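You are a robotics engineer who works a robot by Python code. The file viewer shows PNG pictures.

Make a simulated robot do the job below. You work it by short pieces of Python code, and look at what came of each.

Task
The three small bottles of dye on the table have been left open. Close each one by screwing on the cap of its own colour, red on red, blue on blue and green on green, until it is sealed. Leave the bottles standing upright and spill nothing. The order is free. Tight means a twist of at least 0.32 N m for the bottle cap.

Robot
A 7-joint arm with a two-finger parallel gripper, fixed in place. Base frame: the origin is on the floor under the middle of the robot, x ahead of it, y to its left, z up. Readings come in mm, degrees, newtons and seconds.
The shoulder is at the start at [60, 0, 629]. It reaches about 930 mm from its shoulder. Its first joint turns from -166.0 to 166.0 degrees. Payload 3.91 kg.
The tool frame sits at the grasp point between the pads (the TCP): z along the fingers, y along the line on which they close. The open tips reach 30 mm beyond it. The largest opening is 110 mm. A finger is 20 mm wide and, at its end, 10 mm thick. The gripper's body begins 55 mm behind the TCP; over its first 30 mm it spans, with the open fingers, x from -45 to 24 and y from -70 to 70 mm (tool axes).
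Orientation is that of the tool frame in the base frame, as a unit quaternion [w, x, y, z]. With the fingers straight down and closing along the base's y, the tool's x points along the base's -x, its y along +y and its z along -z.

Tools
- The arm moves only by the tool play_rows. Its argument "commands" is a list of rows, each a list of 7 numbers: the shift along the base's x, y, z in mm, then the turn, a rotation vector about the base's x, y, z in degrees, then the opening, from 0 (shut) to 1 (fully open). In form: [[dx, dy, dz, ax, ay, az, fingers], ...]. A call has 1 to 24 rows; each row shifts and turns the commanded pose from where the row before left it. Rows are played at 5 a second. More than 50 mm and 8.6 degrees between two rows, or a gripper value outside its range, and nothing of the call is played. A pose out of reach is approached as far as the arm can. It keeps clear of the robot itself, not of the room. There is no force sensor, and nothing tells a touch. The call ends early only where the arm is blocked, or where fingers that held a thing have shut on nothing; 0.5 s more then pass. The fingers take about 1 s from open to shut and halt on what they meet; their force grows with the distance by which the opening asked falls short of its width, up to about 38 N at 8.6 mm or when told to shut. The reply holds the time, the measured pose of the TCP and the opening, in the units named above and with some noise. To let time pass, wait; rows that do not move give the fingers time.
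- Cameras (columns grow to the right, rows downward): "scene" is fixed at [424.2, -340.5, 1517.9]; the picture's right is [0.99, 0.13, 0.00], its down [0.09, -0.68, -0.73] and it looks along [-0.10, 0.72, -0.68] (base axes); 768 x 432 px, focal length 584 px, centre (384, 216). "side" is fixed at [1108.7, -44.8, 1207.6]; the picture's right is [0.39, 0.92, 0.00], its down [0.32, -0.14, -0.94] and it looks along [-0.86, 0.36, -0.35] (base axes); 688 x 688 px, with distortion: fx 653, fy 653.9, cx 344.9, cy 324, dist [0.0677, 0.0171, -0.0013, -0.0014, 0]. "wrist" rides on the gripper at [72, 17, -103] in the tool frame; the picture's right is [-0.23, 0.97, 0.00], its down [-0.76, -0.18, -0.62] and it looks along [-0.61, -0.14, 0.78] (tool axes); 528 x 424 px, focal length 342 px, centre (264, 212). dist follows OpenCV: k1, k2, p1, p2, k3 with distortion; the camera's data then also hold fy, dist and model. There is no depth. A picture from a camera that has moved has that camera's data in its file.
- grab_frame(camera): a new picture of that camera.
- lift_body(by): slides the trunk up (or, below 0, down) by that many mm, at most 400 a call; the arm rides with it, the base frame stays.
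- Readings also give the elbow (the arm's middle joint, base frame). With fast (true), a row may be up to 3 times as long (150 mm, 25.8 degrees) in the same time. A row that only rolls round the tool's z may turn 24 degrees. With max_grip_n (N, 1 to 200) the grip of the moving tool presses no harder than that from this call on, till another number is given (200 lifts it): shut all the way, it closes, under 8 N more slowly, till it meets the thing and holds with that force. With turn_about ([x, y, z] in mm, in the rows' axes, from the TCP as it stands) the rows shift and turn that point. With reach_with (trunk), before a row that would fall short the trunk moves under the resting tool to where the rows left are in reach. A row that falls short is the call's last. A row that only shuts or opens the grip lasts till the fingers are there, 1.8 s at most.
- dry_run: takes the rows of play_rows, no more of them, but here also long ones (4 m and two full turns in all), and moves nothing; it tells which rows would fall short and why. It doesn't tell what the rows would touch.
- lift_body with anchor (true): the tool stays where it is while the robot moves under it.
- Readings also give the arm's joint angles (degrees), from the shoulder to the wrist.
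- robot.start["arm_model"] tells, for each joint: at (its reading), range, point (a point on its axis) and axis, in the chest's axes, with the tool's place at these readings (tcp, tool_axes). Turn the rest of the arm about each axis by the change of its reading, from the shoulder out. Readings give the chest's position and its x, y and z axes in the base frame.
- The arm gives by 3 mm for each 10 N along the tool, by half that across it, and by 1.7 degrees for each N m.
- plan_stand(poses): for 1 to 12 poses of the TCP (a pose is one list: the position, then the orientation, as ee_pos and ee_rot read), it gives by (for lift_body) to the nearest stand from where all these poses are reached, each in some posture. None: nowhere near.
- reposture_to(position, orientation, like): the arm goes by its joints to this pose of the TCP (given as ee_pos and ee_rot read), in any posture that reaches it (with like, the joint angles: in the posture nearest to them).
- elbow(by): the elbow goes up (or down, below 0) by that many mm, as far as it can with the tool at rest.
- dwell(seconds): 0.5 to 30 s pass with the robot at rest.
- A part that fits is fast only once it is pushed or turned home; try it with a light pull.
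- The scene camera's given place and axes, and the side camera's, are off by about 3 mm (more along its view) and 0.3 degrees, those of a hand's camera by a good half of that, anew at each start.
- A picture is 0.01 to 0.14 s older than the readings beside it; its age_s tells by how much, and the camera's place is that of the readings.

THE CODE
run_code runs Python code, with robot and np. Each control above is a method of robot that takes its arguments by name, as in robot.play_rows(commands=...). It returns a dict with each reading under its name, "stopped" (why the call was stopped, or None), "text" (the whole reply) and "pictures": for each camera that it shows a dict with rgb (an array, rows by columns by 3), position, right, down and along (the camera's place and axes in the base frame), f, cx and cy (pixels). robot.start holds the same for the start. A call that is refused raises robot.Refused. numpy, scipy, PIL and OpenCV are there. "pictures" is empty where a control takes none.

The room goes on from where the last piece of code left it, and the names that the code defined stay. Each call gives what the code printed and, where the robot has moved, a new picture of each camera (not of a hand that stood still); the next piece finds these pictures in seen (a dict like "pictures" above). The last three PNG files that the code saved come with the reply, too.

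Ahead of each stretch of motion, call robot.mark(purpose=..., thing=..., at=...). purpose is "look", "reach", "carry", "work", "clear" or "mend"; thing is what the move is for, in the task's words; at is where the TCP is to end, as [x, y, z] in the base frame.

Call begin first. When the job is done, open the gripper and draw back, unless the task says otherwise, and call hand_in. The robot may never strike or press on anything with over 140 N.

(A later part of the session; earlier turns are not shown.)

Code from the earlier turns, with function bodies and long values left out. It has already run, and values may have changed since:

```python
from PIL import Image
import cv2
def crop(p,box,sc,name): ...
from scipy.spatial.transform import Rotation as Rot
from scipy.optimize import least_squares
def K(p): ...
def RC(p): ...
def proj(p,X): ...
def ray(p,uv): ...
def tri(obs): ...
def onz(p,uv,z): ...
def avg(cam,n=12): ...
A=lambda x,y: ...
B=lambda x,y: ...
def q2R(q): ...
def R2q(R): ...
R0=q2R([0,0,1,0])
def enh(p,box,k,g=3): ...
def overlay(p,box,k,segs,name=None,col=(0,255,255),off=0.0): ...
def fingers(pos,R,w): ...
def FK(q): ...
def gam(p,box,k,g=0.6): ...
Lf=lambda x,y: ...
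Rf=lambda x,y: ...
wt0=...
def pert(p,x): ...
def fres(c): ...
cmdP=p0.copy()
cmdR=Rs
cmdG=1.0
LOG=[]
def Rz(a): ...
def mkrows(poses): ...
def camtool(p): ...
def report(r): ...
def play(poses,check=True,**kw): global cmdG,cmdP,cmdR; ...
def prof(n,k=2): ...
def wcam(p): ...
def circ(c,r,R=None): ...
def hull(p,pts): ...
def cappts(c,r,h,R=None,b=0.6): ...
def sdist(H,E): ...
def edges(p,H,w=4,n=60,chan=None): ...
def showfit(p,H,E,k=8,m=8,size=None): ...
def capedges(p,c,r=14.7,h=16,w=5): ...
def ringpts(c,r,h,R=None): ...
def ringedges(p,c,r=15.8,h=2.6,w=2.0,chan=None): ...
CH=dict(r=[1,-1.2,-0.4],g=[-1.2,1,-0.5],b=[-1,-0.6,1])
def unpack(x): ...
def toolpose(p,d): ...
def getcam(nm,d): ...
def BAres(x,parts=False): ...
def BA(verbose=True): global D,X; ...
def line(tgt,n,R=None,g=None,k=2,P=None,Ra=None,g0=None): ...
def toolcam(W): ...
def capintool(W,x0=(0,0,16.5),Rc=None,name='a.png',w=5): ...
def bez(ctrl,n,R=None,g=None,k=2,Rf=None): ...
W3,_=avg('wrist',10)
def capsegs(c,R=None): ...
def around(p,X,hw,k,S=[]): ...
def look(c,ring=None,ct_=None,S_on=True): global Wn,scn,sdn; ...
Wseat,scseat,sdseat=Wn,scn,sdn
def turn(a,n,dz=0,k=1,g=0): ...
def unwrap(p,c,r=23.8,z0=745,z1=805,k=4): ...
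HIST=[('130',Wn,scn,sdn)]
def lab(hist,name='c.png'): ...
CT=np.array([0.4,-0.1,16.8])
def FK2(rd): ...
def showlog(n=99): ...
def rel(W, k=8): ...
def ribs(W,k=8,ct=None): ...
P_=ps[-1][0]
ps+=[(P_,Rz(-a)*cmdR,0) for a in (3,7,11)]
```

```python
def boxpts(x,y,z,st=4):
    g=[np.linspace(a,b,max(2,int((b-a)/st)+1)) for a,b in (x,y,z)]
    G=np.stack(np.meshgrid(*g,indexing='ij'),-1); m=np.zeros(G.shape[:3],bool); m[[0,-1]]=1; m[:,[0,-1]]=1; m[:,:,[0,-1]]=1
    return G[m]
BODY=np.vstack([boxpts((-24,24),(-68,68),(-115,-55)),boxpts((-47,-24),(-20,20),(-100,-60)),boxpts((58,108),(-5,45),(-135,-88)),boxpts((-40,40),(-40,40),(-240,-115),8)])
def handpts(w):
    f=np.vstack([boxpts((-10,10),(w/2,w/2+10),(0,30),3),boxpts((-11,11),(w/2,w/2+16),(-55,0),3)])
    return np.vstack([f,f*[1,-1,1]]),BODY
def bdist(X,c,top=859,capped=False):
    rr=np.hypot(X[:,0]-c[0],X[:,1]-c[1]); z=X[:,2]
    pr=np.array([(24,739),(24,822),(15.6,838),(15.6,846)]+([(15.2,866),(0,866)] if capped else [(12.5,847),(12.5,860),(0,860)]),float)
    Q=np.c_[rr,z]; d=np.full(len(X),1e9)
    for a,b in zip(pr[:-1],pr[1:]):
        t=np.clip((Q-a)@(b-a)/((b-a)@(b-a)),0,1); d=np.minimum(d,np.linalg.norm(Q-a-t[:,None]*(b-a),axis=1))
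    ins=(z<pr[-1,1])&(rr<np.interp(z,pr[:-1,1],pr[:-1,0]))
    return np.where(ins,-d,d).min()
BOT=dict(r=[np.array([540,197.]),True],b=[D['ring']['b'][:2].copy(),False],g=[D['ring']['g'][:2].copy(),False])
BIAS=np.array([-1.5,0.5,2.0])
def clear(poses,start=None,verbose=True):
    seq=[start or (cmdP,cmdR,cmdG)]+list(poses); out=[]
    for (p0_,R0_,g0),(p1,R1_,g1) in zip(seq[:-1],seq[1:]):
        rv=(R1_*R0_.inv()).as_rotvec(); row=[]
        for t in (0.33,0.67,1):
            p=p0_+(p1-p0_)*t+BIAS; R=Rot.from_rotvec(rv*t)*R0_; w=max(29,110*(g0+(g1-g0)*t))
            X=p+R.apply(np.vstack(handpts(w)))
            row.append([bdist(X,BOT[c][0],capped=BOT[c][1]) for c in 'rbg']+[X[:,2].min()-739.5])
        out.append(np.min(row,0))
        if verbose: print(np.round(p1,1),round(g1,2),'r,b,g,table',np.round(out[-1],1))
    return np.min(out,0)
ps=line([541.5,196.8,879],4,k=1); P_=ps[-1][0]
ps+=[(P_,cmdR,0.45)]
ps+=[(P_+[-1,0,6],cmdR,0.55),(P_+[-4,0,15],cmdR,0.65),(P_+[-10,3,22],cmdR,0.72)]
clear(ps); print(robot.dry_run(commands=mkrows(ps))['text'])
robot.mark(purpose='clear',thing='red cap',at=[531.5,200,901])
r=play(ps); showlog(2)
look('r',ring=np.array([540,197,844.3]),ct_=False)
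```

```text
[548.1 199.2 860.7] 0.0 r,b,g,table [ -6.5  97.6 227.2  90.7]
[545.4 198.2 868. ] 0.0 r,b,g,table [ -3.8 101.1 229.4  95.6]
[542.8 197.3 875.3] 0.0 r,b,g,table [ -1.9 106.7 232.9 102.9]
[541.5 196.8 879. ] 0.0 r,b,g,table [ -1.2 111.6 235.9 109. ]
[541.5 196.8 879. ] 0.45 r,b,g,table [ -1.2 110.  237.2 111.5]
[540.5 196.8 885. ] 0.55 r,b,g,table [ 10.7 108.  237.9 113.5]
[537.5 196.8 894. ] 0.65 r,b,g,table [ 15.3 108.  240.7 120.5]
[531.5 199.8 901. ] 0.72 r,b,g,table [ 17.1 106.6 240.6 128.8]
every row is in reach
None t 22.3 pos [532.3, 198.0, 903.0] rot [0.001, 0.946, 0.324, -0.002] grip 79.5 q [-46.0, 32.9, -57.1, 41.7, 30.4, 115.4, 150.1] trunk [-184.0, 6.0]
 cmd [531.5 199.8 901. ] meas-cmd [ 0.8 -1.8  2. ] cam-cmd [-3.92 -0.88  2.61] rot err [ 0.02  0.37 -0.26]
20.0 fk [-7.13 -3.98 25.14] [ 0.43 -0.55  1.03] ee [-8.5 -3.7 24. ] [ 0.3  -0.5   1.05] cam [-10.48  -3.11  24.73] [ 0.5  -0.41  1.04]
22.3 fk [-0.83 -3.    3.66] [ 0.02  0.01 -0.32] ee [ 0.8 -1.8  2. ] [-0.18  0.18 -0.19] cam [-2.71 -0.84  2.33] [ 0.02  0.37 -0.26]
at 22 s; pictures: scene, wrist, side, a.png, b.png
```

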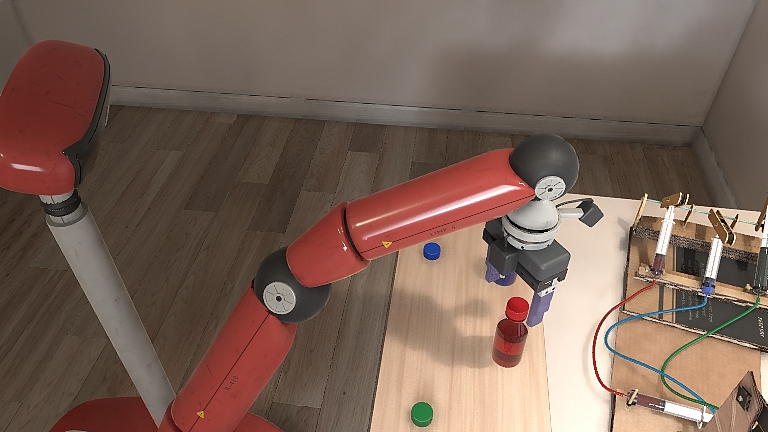

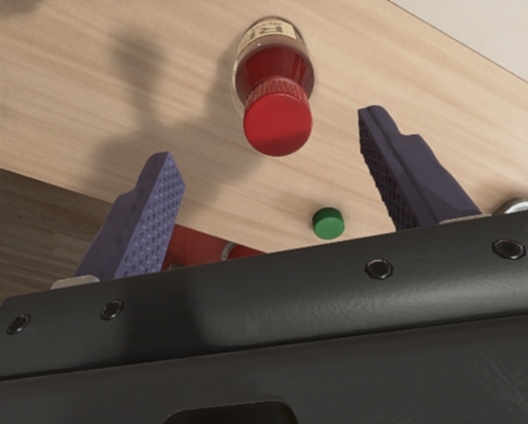

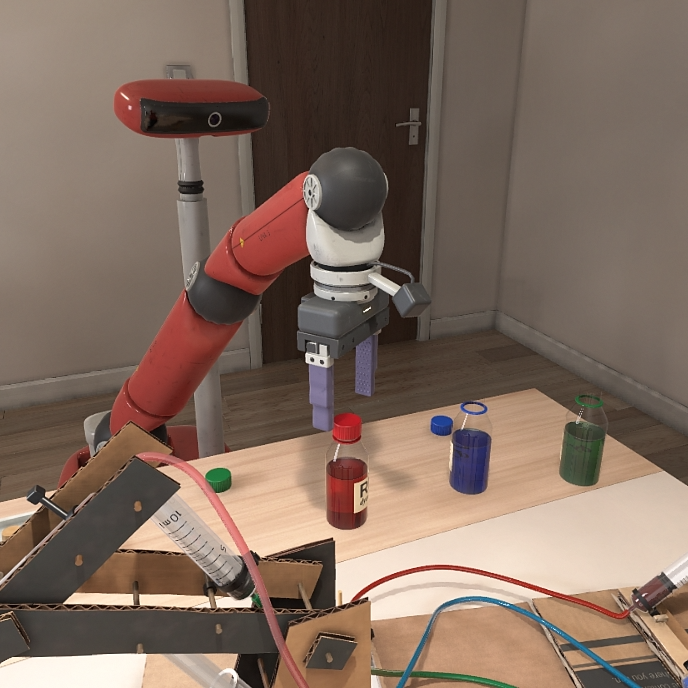

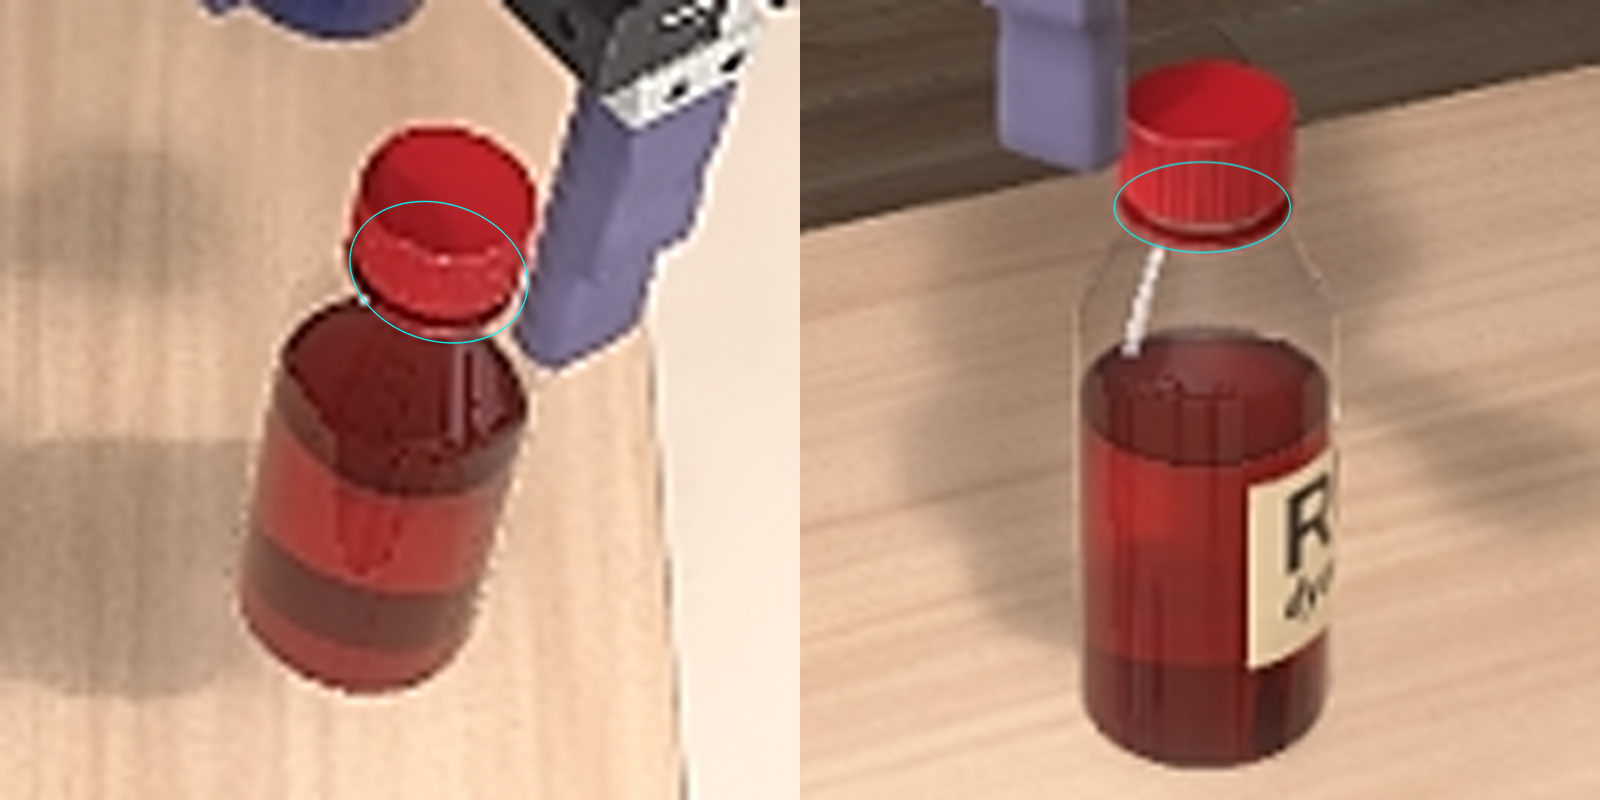

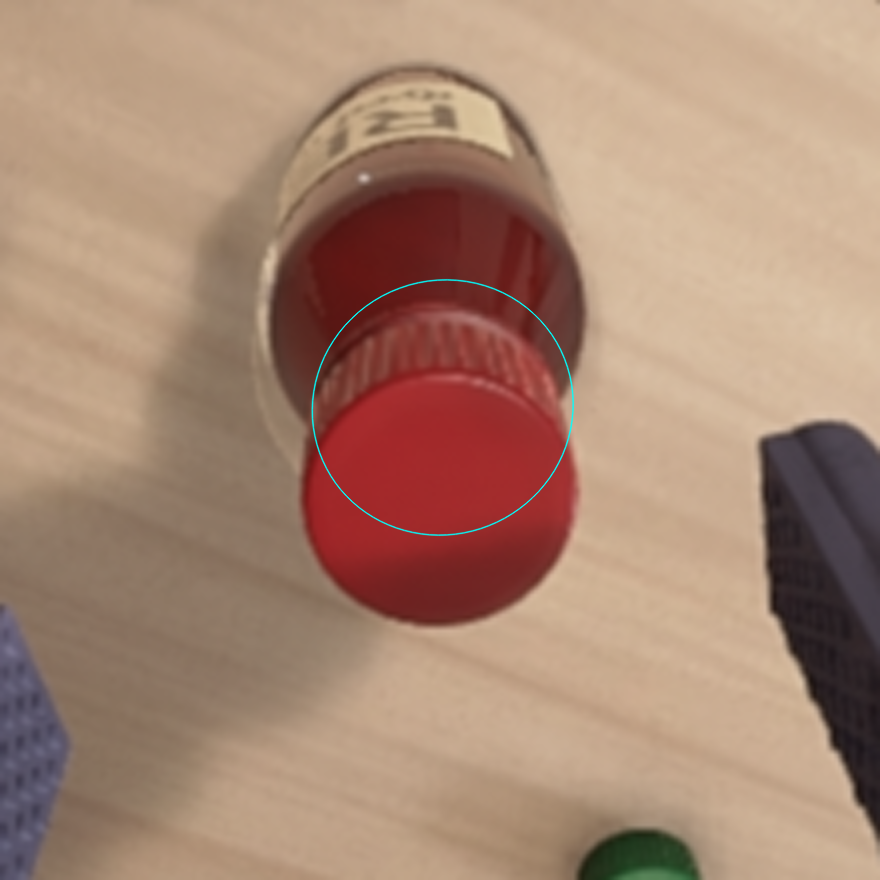

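```python
def ori(az,tilt,yaw=None):
    t=np.array([-np.sin(np.radians(az)),np.cos(np.radians(az)),0])
    return Rot.from_rotvec(-np.radians(tilt)*t)*Rz(az-180 if yaw is None else yaw)*R0
Wred,scred,sdred=Wn,scn,sdn
def captop(cams,x0):
    Es=[capedges(p,x0,D['cr'],D['ch'],w=3)[0] for p in cams]
    return least_squares(lambda x:np.concatenate([sdist(hull(p,cappts(x,D['cr'],D['ch'])),E) for p,E in zip(cams,Es)]),np.array(x0,float),loss='cauchy',f_scale=0.3).x
print(captop([pert(scn,D['sc']),pert(sdn,D['sd'])],[539.5,197.5,865]),captop([getcam(Wn,D)],[538,196,865]))
BOT['r'][0]=np.array([539.5,197.5])
gb=np.array([*BOT['b'][0],812])-BIAS
ub=np.array([np.cos(np.radians(37)),np.sin(np.radians(37)),0])
pre=gb-ub*38+[0,0,14]
ps=bez([[490,225,905],[470,310,870],pre],10,R=ori(37,15),g=0.75,k=3)
clear(ps+[(gb,ori(37,15),0.7)]); print(robot.dry_run(commands=mkrows(ps+[(gb,ori(37,15),0.7),(gb+[0,0,12],ori(37,15),0.7),(np.array([483,290,820]),ori(37,15),0.7)]))['text'])
```

```text
[538.95 198.57 864.36] [538.25 197.2  866.44]
[526.2 203.4 901.3] 0.72 r,b,g,table [ 12.7 104.4 238.3 133.6]
[516.7 212.1 900.7] 0.72 r,b,g,table [  6.7  99.  232.4 132.9]
[505.4 227.4 897.3] 0.73 r,b,g,table [  3.   89.3 220.8 129.3]
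[494.9 249.5 889.6] 0.73 r,b,g,table [ -1.7  75.9 202.7 121.2]
[489.1 272.2 878.9] 0.74 r,b,g,table [ 11.2  62.5 182.9 110.4]
[487.9 294.3 865.8] 0.74 r,b,g,table [ 27.2  47.2 162.3  97. ]
[491.7 314.5 850.4] 0.74 r,b,g,table [ 42.8  34.8 141.6  81.4]
[498.2 327.4 837.5] 0.75 r,b,g,table [ 51.7  28.5 126.6  68.5]
[504.3 334.3 828.5] 0.75 r,b,g,table [ 51.6  24.3 116.8  59.5]
[507.8 337.2 824. ] 0.75 r,b,g,table [ 52.   22.1 112.1  54.9]
[538.2 360.  810. ] 0.7 r,b,g,table [56.6  5.4 76.8 40.9]
every row is in reach
at 22 s; pictures: scene, wrist, side
```

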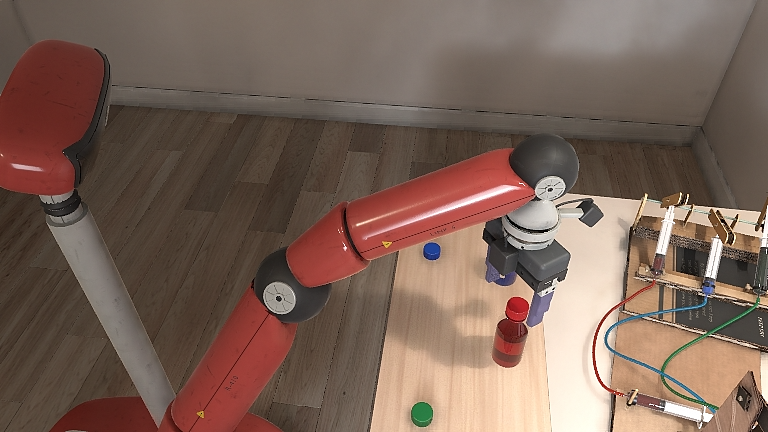

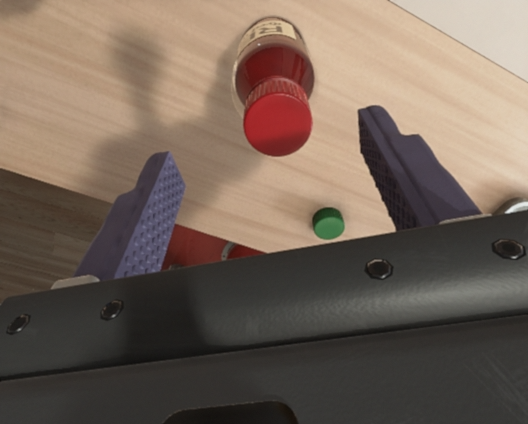

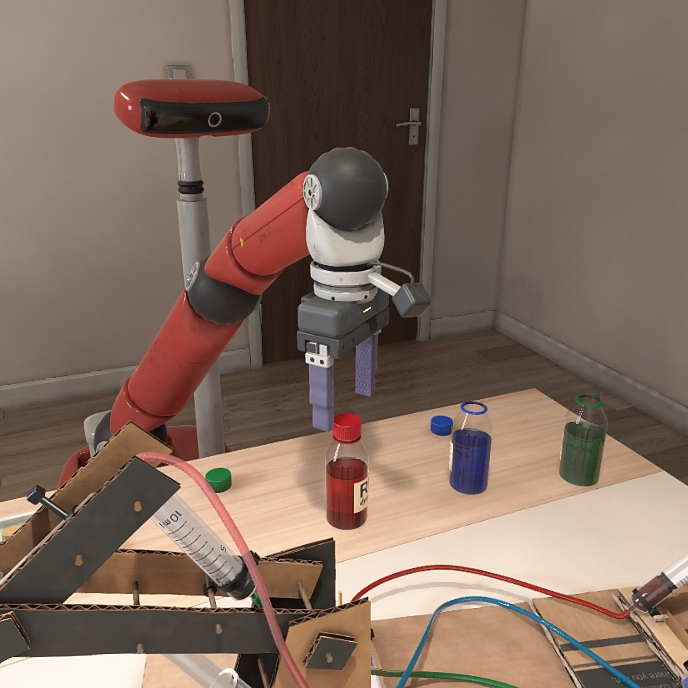

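```python
gb=np.array([*BOT['b'][0],817])-BIAS-ub*3
pre=gb-ub*22+[0,0,32]
def Rfb(t,R1=cmdR):
    rv=(ori(37,15)*R1.inv()).as_rotvec(); return Rot.from_rotvec(rv*min(1,t*1.8))*R1
ps=bez([[500,215,925],[488,312,925],pre],9,g=0.72,k=3,Rf=Rfb)
m=clear(ps+[(gb,ori(37,15),0.66)]); print(robot.dry_run(commands=mkrows(ps+[(gb,ori(37,15),0.7),(gb+[0,0,12],ori(37,15),0.7),(np.array([483,290,820]),ori(37,15),0.7)]))['text'])
if m.min()>7:
    robot.mark(purpose='reach',thing='blue bottle',at=[float(v) for v in gb])
    r=play(ps)
    look('b',ct_=False)
    x=D['ring']['b']; Image.fromarray(around(getcam(Wn,D),x,110,5,[circ(x,D['rr']),circ([x[0],x[1],860],12.3)])).save('b.png')
    Image.fromarray(around(getcam(Wn,D),x,110,5)).save('c.png')
```

```text
[526.  203.4 905.1] 0.72 r,b,g,table [ 15.1 105.1 239.  134.8]
[516.9 214.5 911.1] 0.72 r,b,g,table [ 14.4  98.3 232.1 139.2]
[507.8 235.5 914.9] 0.72 r,b,g,table [ 17.7  84.2 216.  144.1]
[501.7 265.7 912.2] 0.72 r,b,g,table [ 18.5  63.9 189.8 143.4]
[501.1 294.9 901.6] 0.72 r,b,g,table [ 27.1  43.4 161.1 132.6]
[505.3 319.9 883.8] 0.72 r,b,g,table [ 50.6  30.3 133.4 114.7]
[511.  334.4 866.5] 0.72 r,b,g,table [ 63.2  24.1 114.6  97.4]
[515.7 341.9 853.7] 0.72 r,b,g,table [ 65.5  17.9 104.3  84.6]
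[518.2 345.  847. ] 0.72 r,b,g,table [ 64.3  16.3 100.   77.9]
[535.8 358.2 815. ] 0.66 r,b,g,table [63.6 11.2 80.4 45.9]
every row is in reach
None t 24.5 pos [517.0, 344.0, 849.2] rot [-0.041, 0.941, 0.312, 0.121] grip 79.5 q [-67.2, 30.3, -56.6, 58.5, 29.9, 88.1, 164.1] trunk [-184.0, 6.0]
 cmd [518.22 344.99 847.  ] meas-cmd [-1.22 -0.99  2.2 ] cam-cmd [-3.29 -1.69  2.1 ] rot err [-0.06  0.31 -0.15]
at 24 s; pictures: scene, wrist, side, a.png, b.png, c.png
```

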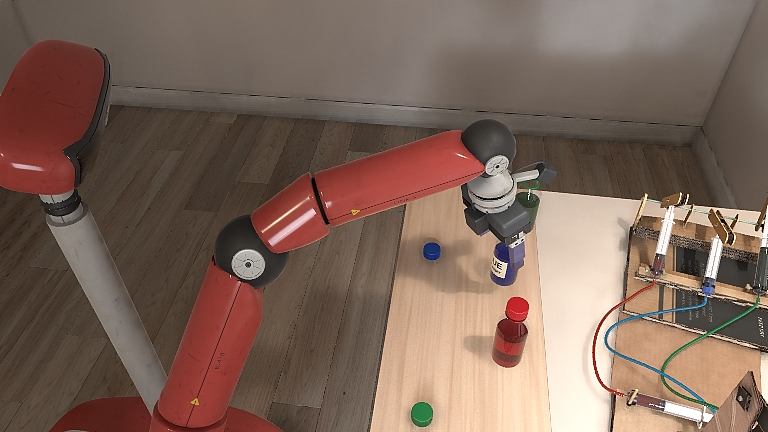

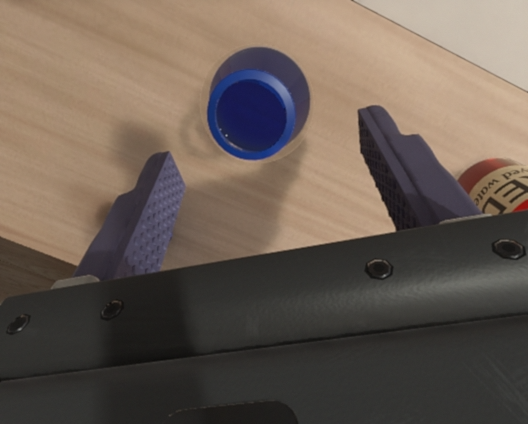

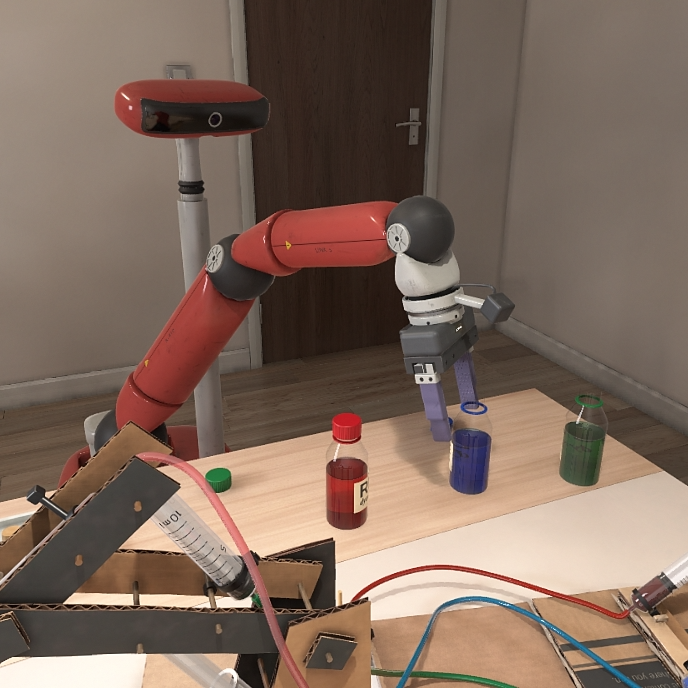

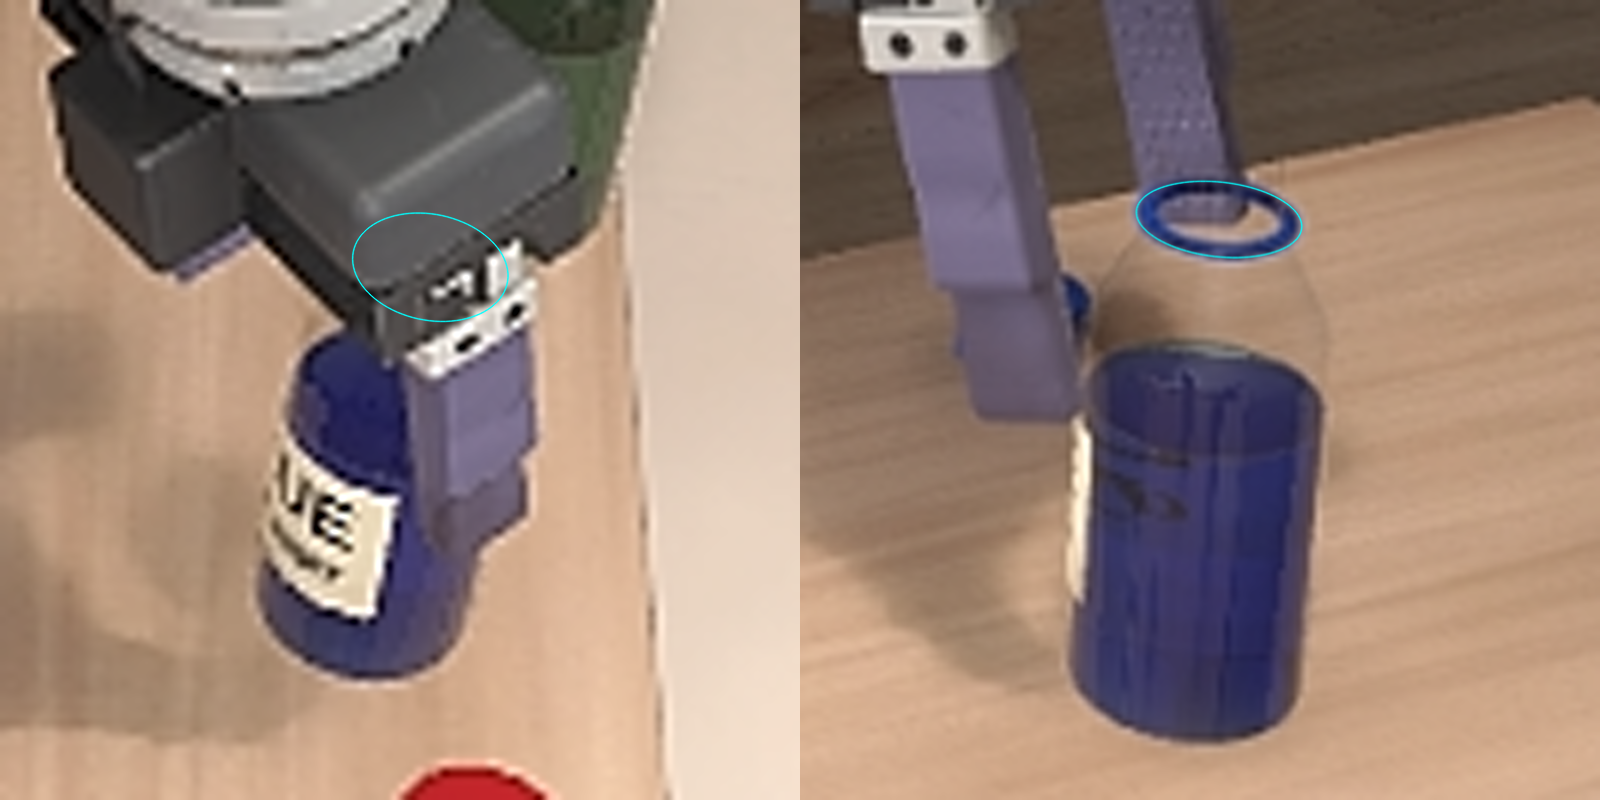

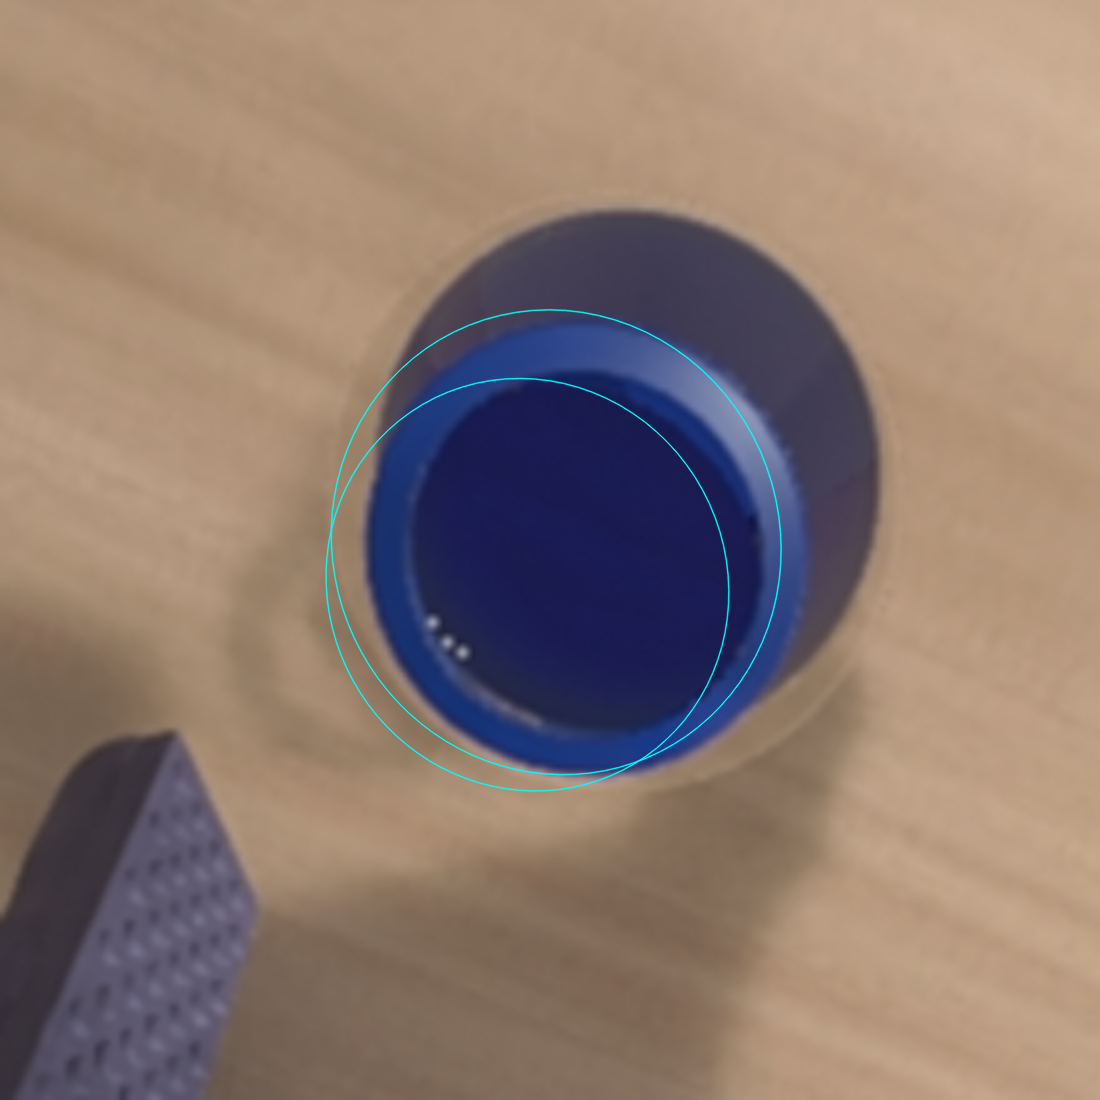

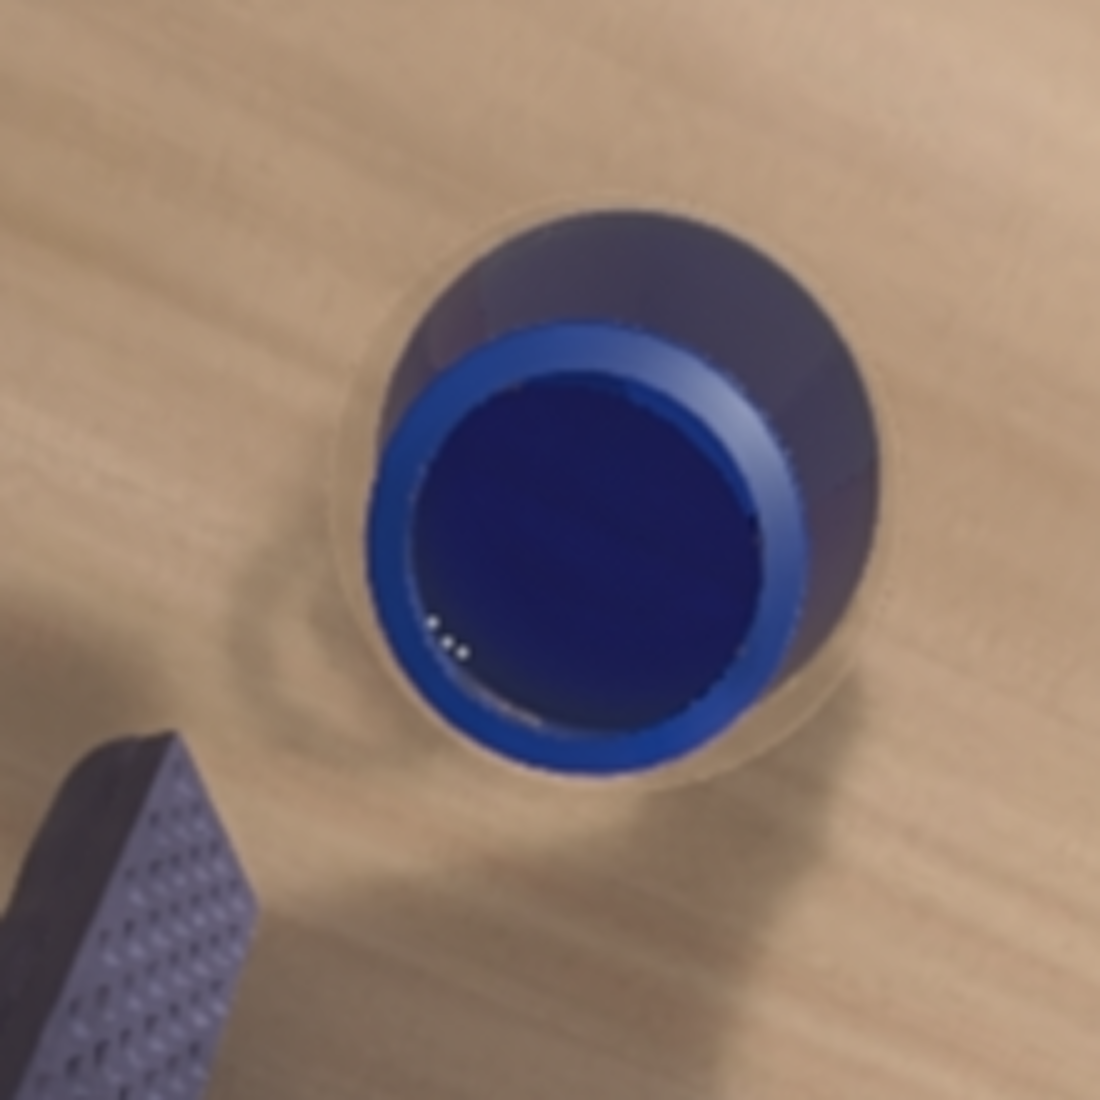

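```python
def cmdcam(W,zb=2.2):
    # wrist camera placed by the commanded pose (plus the known height bias): gives targets in command coordinates
    w=pert(wt0,D['w']); R=camtool(W)[1]; q=dict(W); q['position']=cmdP+[0,0,zb]+R.apply(w['position'])
    for k in ('right','down','along'): q[k]=R.apply(w[k])
    return q
def ringfit(p,x0,chan,w=9,name='b.png',keep=None):
    c=np.array(x0,float); rr=D['rr']
    for ww in (w,4,2):
        E=edges(p,hull(p,circ(c,rr)),ww,n=90,chan=chan)
        if keep is not None: E=E[keep(E)]
        o=least_squares(lambda x:np.r_[sdist(hull(p,circ([x[0],x[1],c[2]],x[2])),E),(x[2]-15.4)*3],[c[0],c[1],rr],loss='cauchy',f_scale=0.7); c[:2]=o.x[:2]; rr=o.x[2]
    if name: Image.fromarray(showfit(p,hull(p,circ(c,rr)),E,size=700,m=20)).save(name)
    return c,rr
x,rr=ringfit(cmdcam(Wn),[539.5,360,843.8],CH['b']); print(x,rr)
assert np.linalg.norm(x[:2]-(BOT['b'][0]-BIAS[:2]))<4
gb=np.array([x[0],x[1],815])-ub*3
r=play(line(gb,5,g=0.6))
r=play([(cmdP,cmdR,0.0)],max_grip_n=22)
look('b',ct_=False)
```

```text
[539.28 360.02 843.8 ] 15.478523136551724
None t 26.0 pos [535.9, 356.8, 816.7] rot [-0.04, 0.941, 0.312, 0.123] grip 67.7 q [-66.2, 33.9, -56.8, 59.3, 32.7, 84.8, 162.8] trunk [-184.0, 6.0]
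 cmd [536.89 358.21 815.  ] meas-cmd [-0.99 -1.41  1.7 ] cam-cmd [-4.39 -0.75  0.54] rot err [-0.04  0.13 -0.18]
None t 27.1 pos [535.4, 357.0, 817.0] rot [-0.038, 0.941, 0.312, 0.125] grip 46.4 q [-66.4, 33.9, -56.9, 59.5, 32.5, 84.6, 162.8] trunk [-184.0, 6.0]
 cmd [536.89 358.21 815.  ] meas-cmd [-1.49 -1.21  2.  ] cam-cmd [-3.88 -0.97  1.04] rot err [-0.28 -0.06 -0.14]
at 27 s; pictures: scene, wrist, side, a.png, b.png
```

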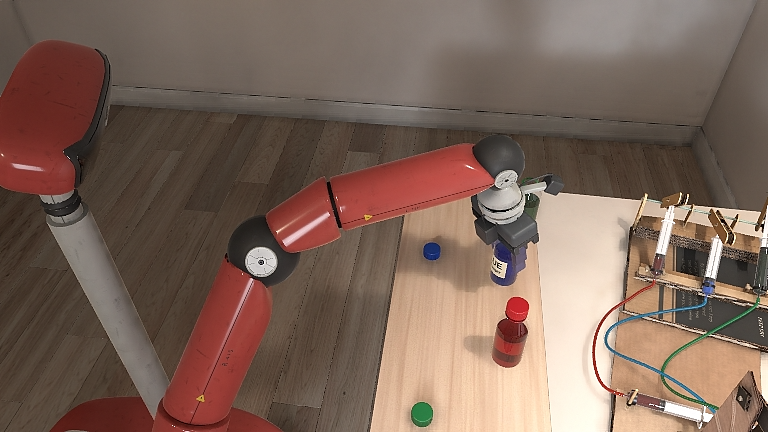

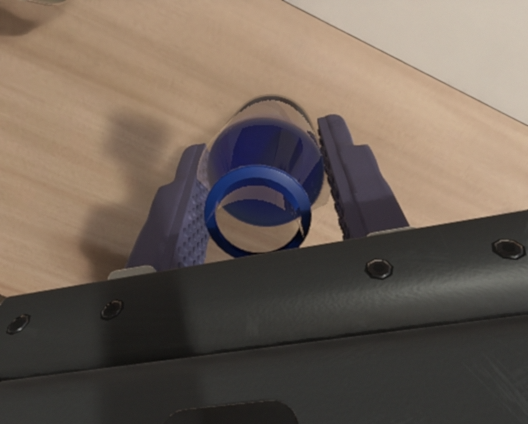

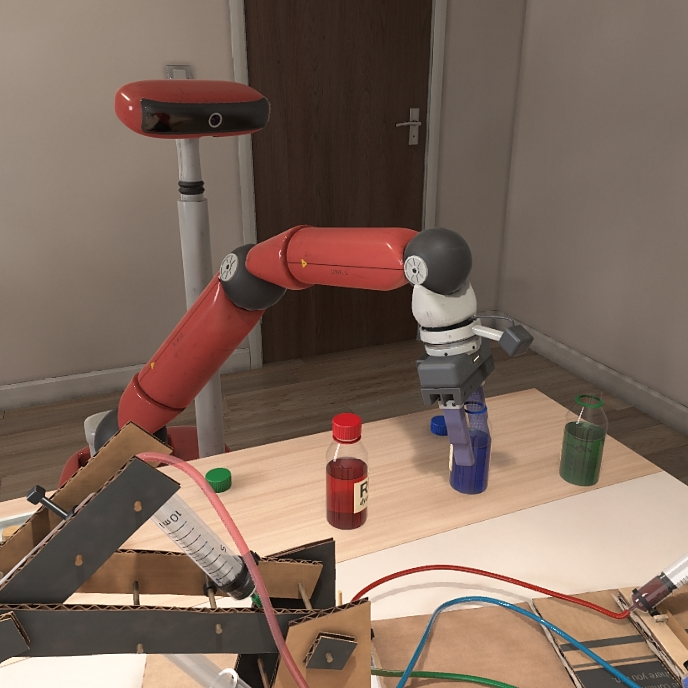

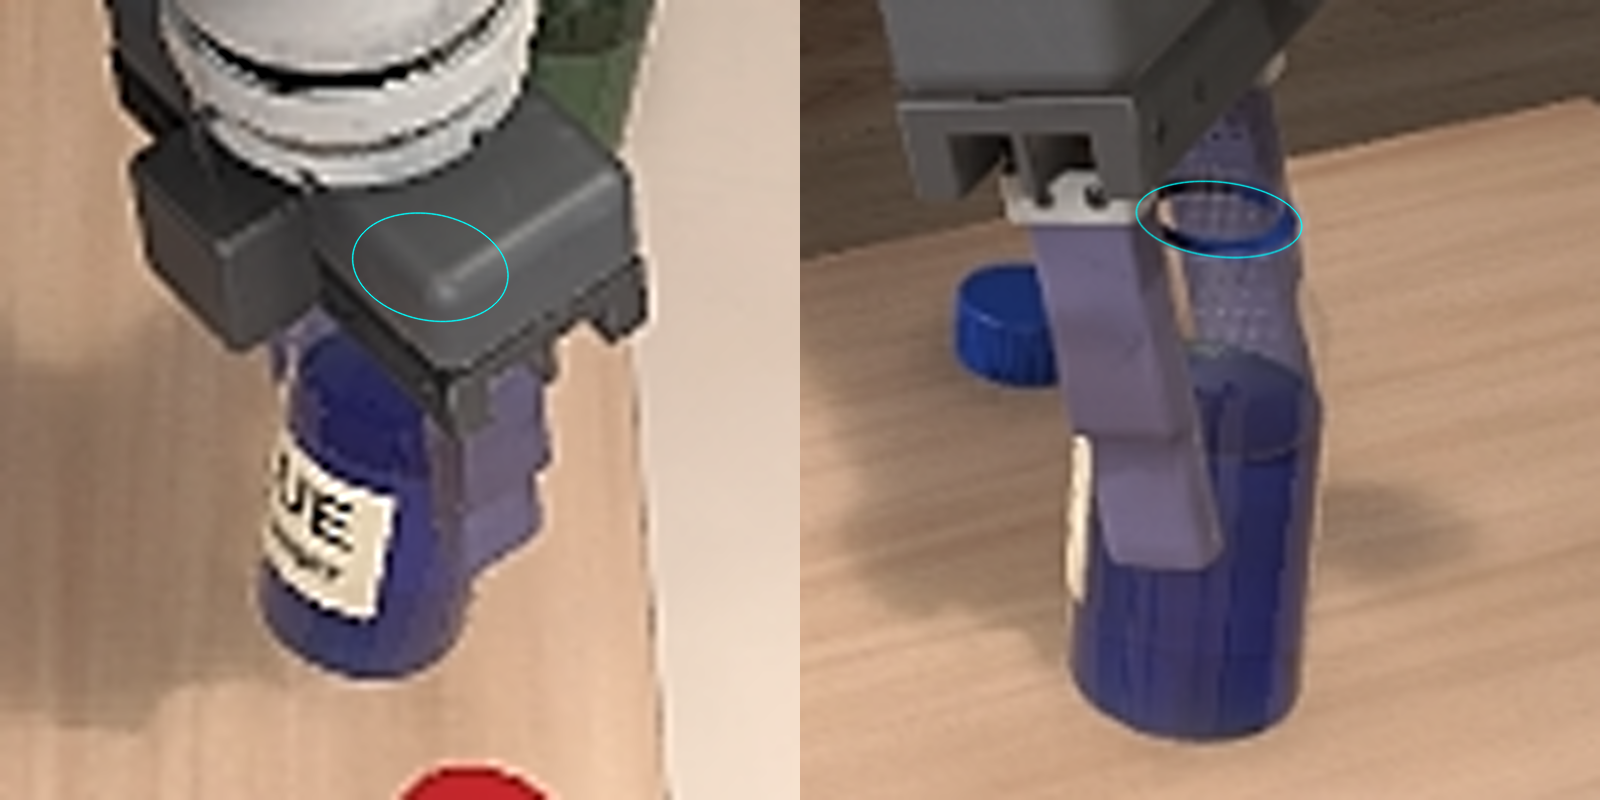

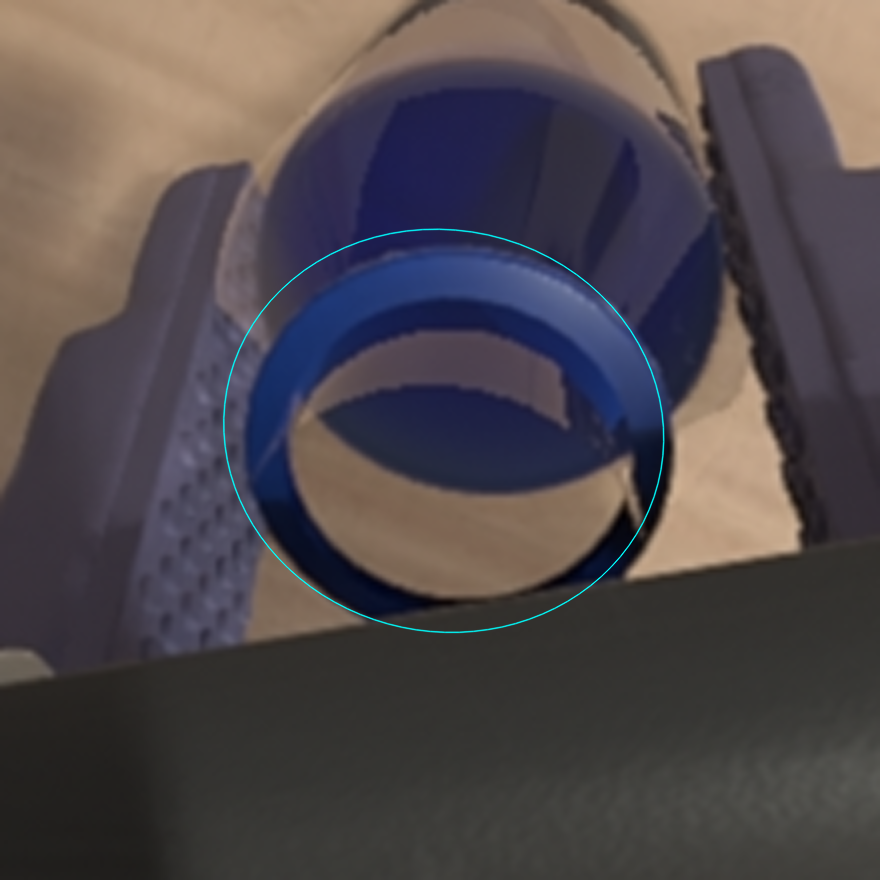

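```python
def mj(t): t=np.clip(t,0,1); return t**3*(10-15*t+6*t*t)
def hop(dxy,n,h=14,dz=-0.8,Rf=None):
    out=[]
    for i in range(1,n+1):
        t=i/n; sxy=mj((t-0.03)/0.85); z=h*mj(t/0.3)*(1-mj((t-0.6)/0.42))+dz*mj((t-0.6)/0.4)
        out.append((cmdP+np.r_[np.array(dxy)*sxy,z],cmdR if Rf is None else Rf(sxy),cmdG))
    return out
dxy=np.array([480,292.])-BOT['b'][0]
ps=hop(dxy,11); clear(ps)
robot.mark(purpose='carry',thing='blue bottle',at=[float(v) for v in ps[-1][0]])
Wg=Wn
r=play(ps); showlog(2); print(r['chest axes'])
BOT['b'][0]=np.array([480,292.])
look('b',ring=np.array([480,292,844.3]),ct_=False)
```

```text
[536.7 358.  817.3] 0.0 r,b,g,table [ 68.1 -10.2  90.2  46.7]
[534.5 355.3 824.7] 0.0 r,b,g,table [ 66.7 -11.1  91.5  50.7]
[528.7 348.3 828.9] 0.0 r,b,g,table [ 60.5 -13.2  96.6  57. ]
[519.6 337.3 829. ] 0.0 r,b,g,table [ 50.6 -14.1 106.8  59.9]
[508.6 324.  829. ] 0.0 r,b,g,table [ 41.1  -6.3 121.5  59.9]
[497.6 310.7 829. ] 0.0 r,b,g,table [ 35.9   9.5 138.2  59.9]
[488.5 299.7 828.9] 0.0 r,b,g,table [ 34.2  25.3 149.9  59.8]
[482.7 292.7 826.5] 0.0 r,b,g,table [ 32.4  37.5 158.5  57.4]
[480.4 289.9 821. ] 0.0 r,b,g,table [ 29.7  44.6 162.3  52. ]
[480.2 289.7 815.9] 0.0 r,b,g,table [ 28.2  47.  160.3  46.9]
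[480.2 289.7 814.2] 0.0 r,b,g,table [ 27.9  47.2 159.5  45.1]
None t 29.6 pos [479.5, 287.7, 816.9] rot [-0.039, 0.941, 0.313, 0.124] grip 46.5 q [-81.4, 18.4, -62.9, 81.2, 20.6, 75.8, 162.4] trunk [-184.0, 6.0]
 cmd [480.2  289.67 814.21] meas-cmd [-0.7  -1.97  2.69] cam-cmd [-4.44  0.07  1.1 ] rot err [-0.26  0.16 -0.1 ]
27.1 fk [-2.14 -2.49  1.77] [-0.19 -0.18 -0.28] ee [-1.49 -1.21  2.  ] [-0.29 -0.23 -0.36] cam [-2.64 -0.92  1.03] [-0.28 -0.06 -0.14]
29.6 fk [-1.12 -3.16  2.97] [-0.23 -0.06 -0.17] ee [-0.7  -1.97  2.69] [-0.23 -0.09 -0.24] cam [-3.2   0.11  1.08] [-0.26  0.16 -0.1 ]
[[1.0, 0.0, -0.0012], [0.0, 1.0, -0.0027], [0.0012, 0.0027, 1.0]]
at 30 s; pictures: scene, wrist, side, a.png, b.png
```

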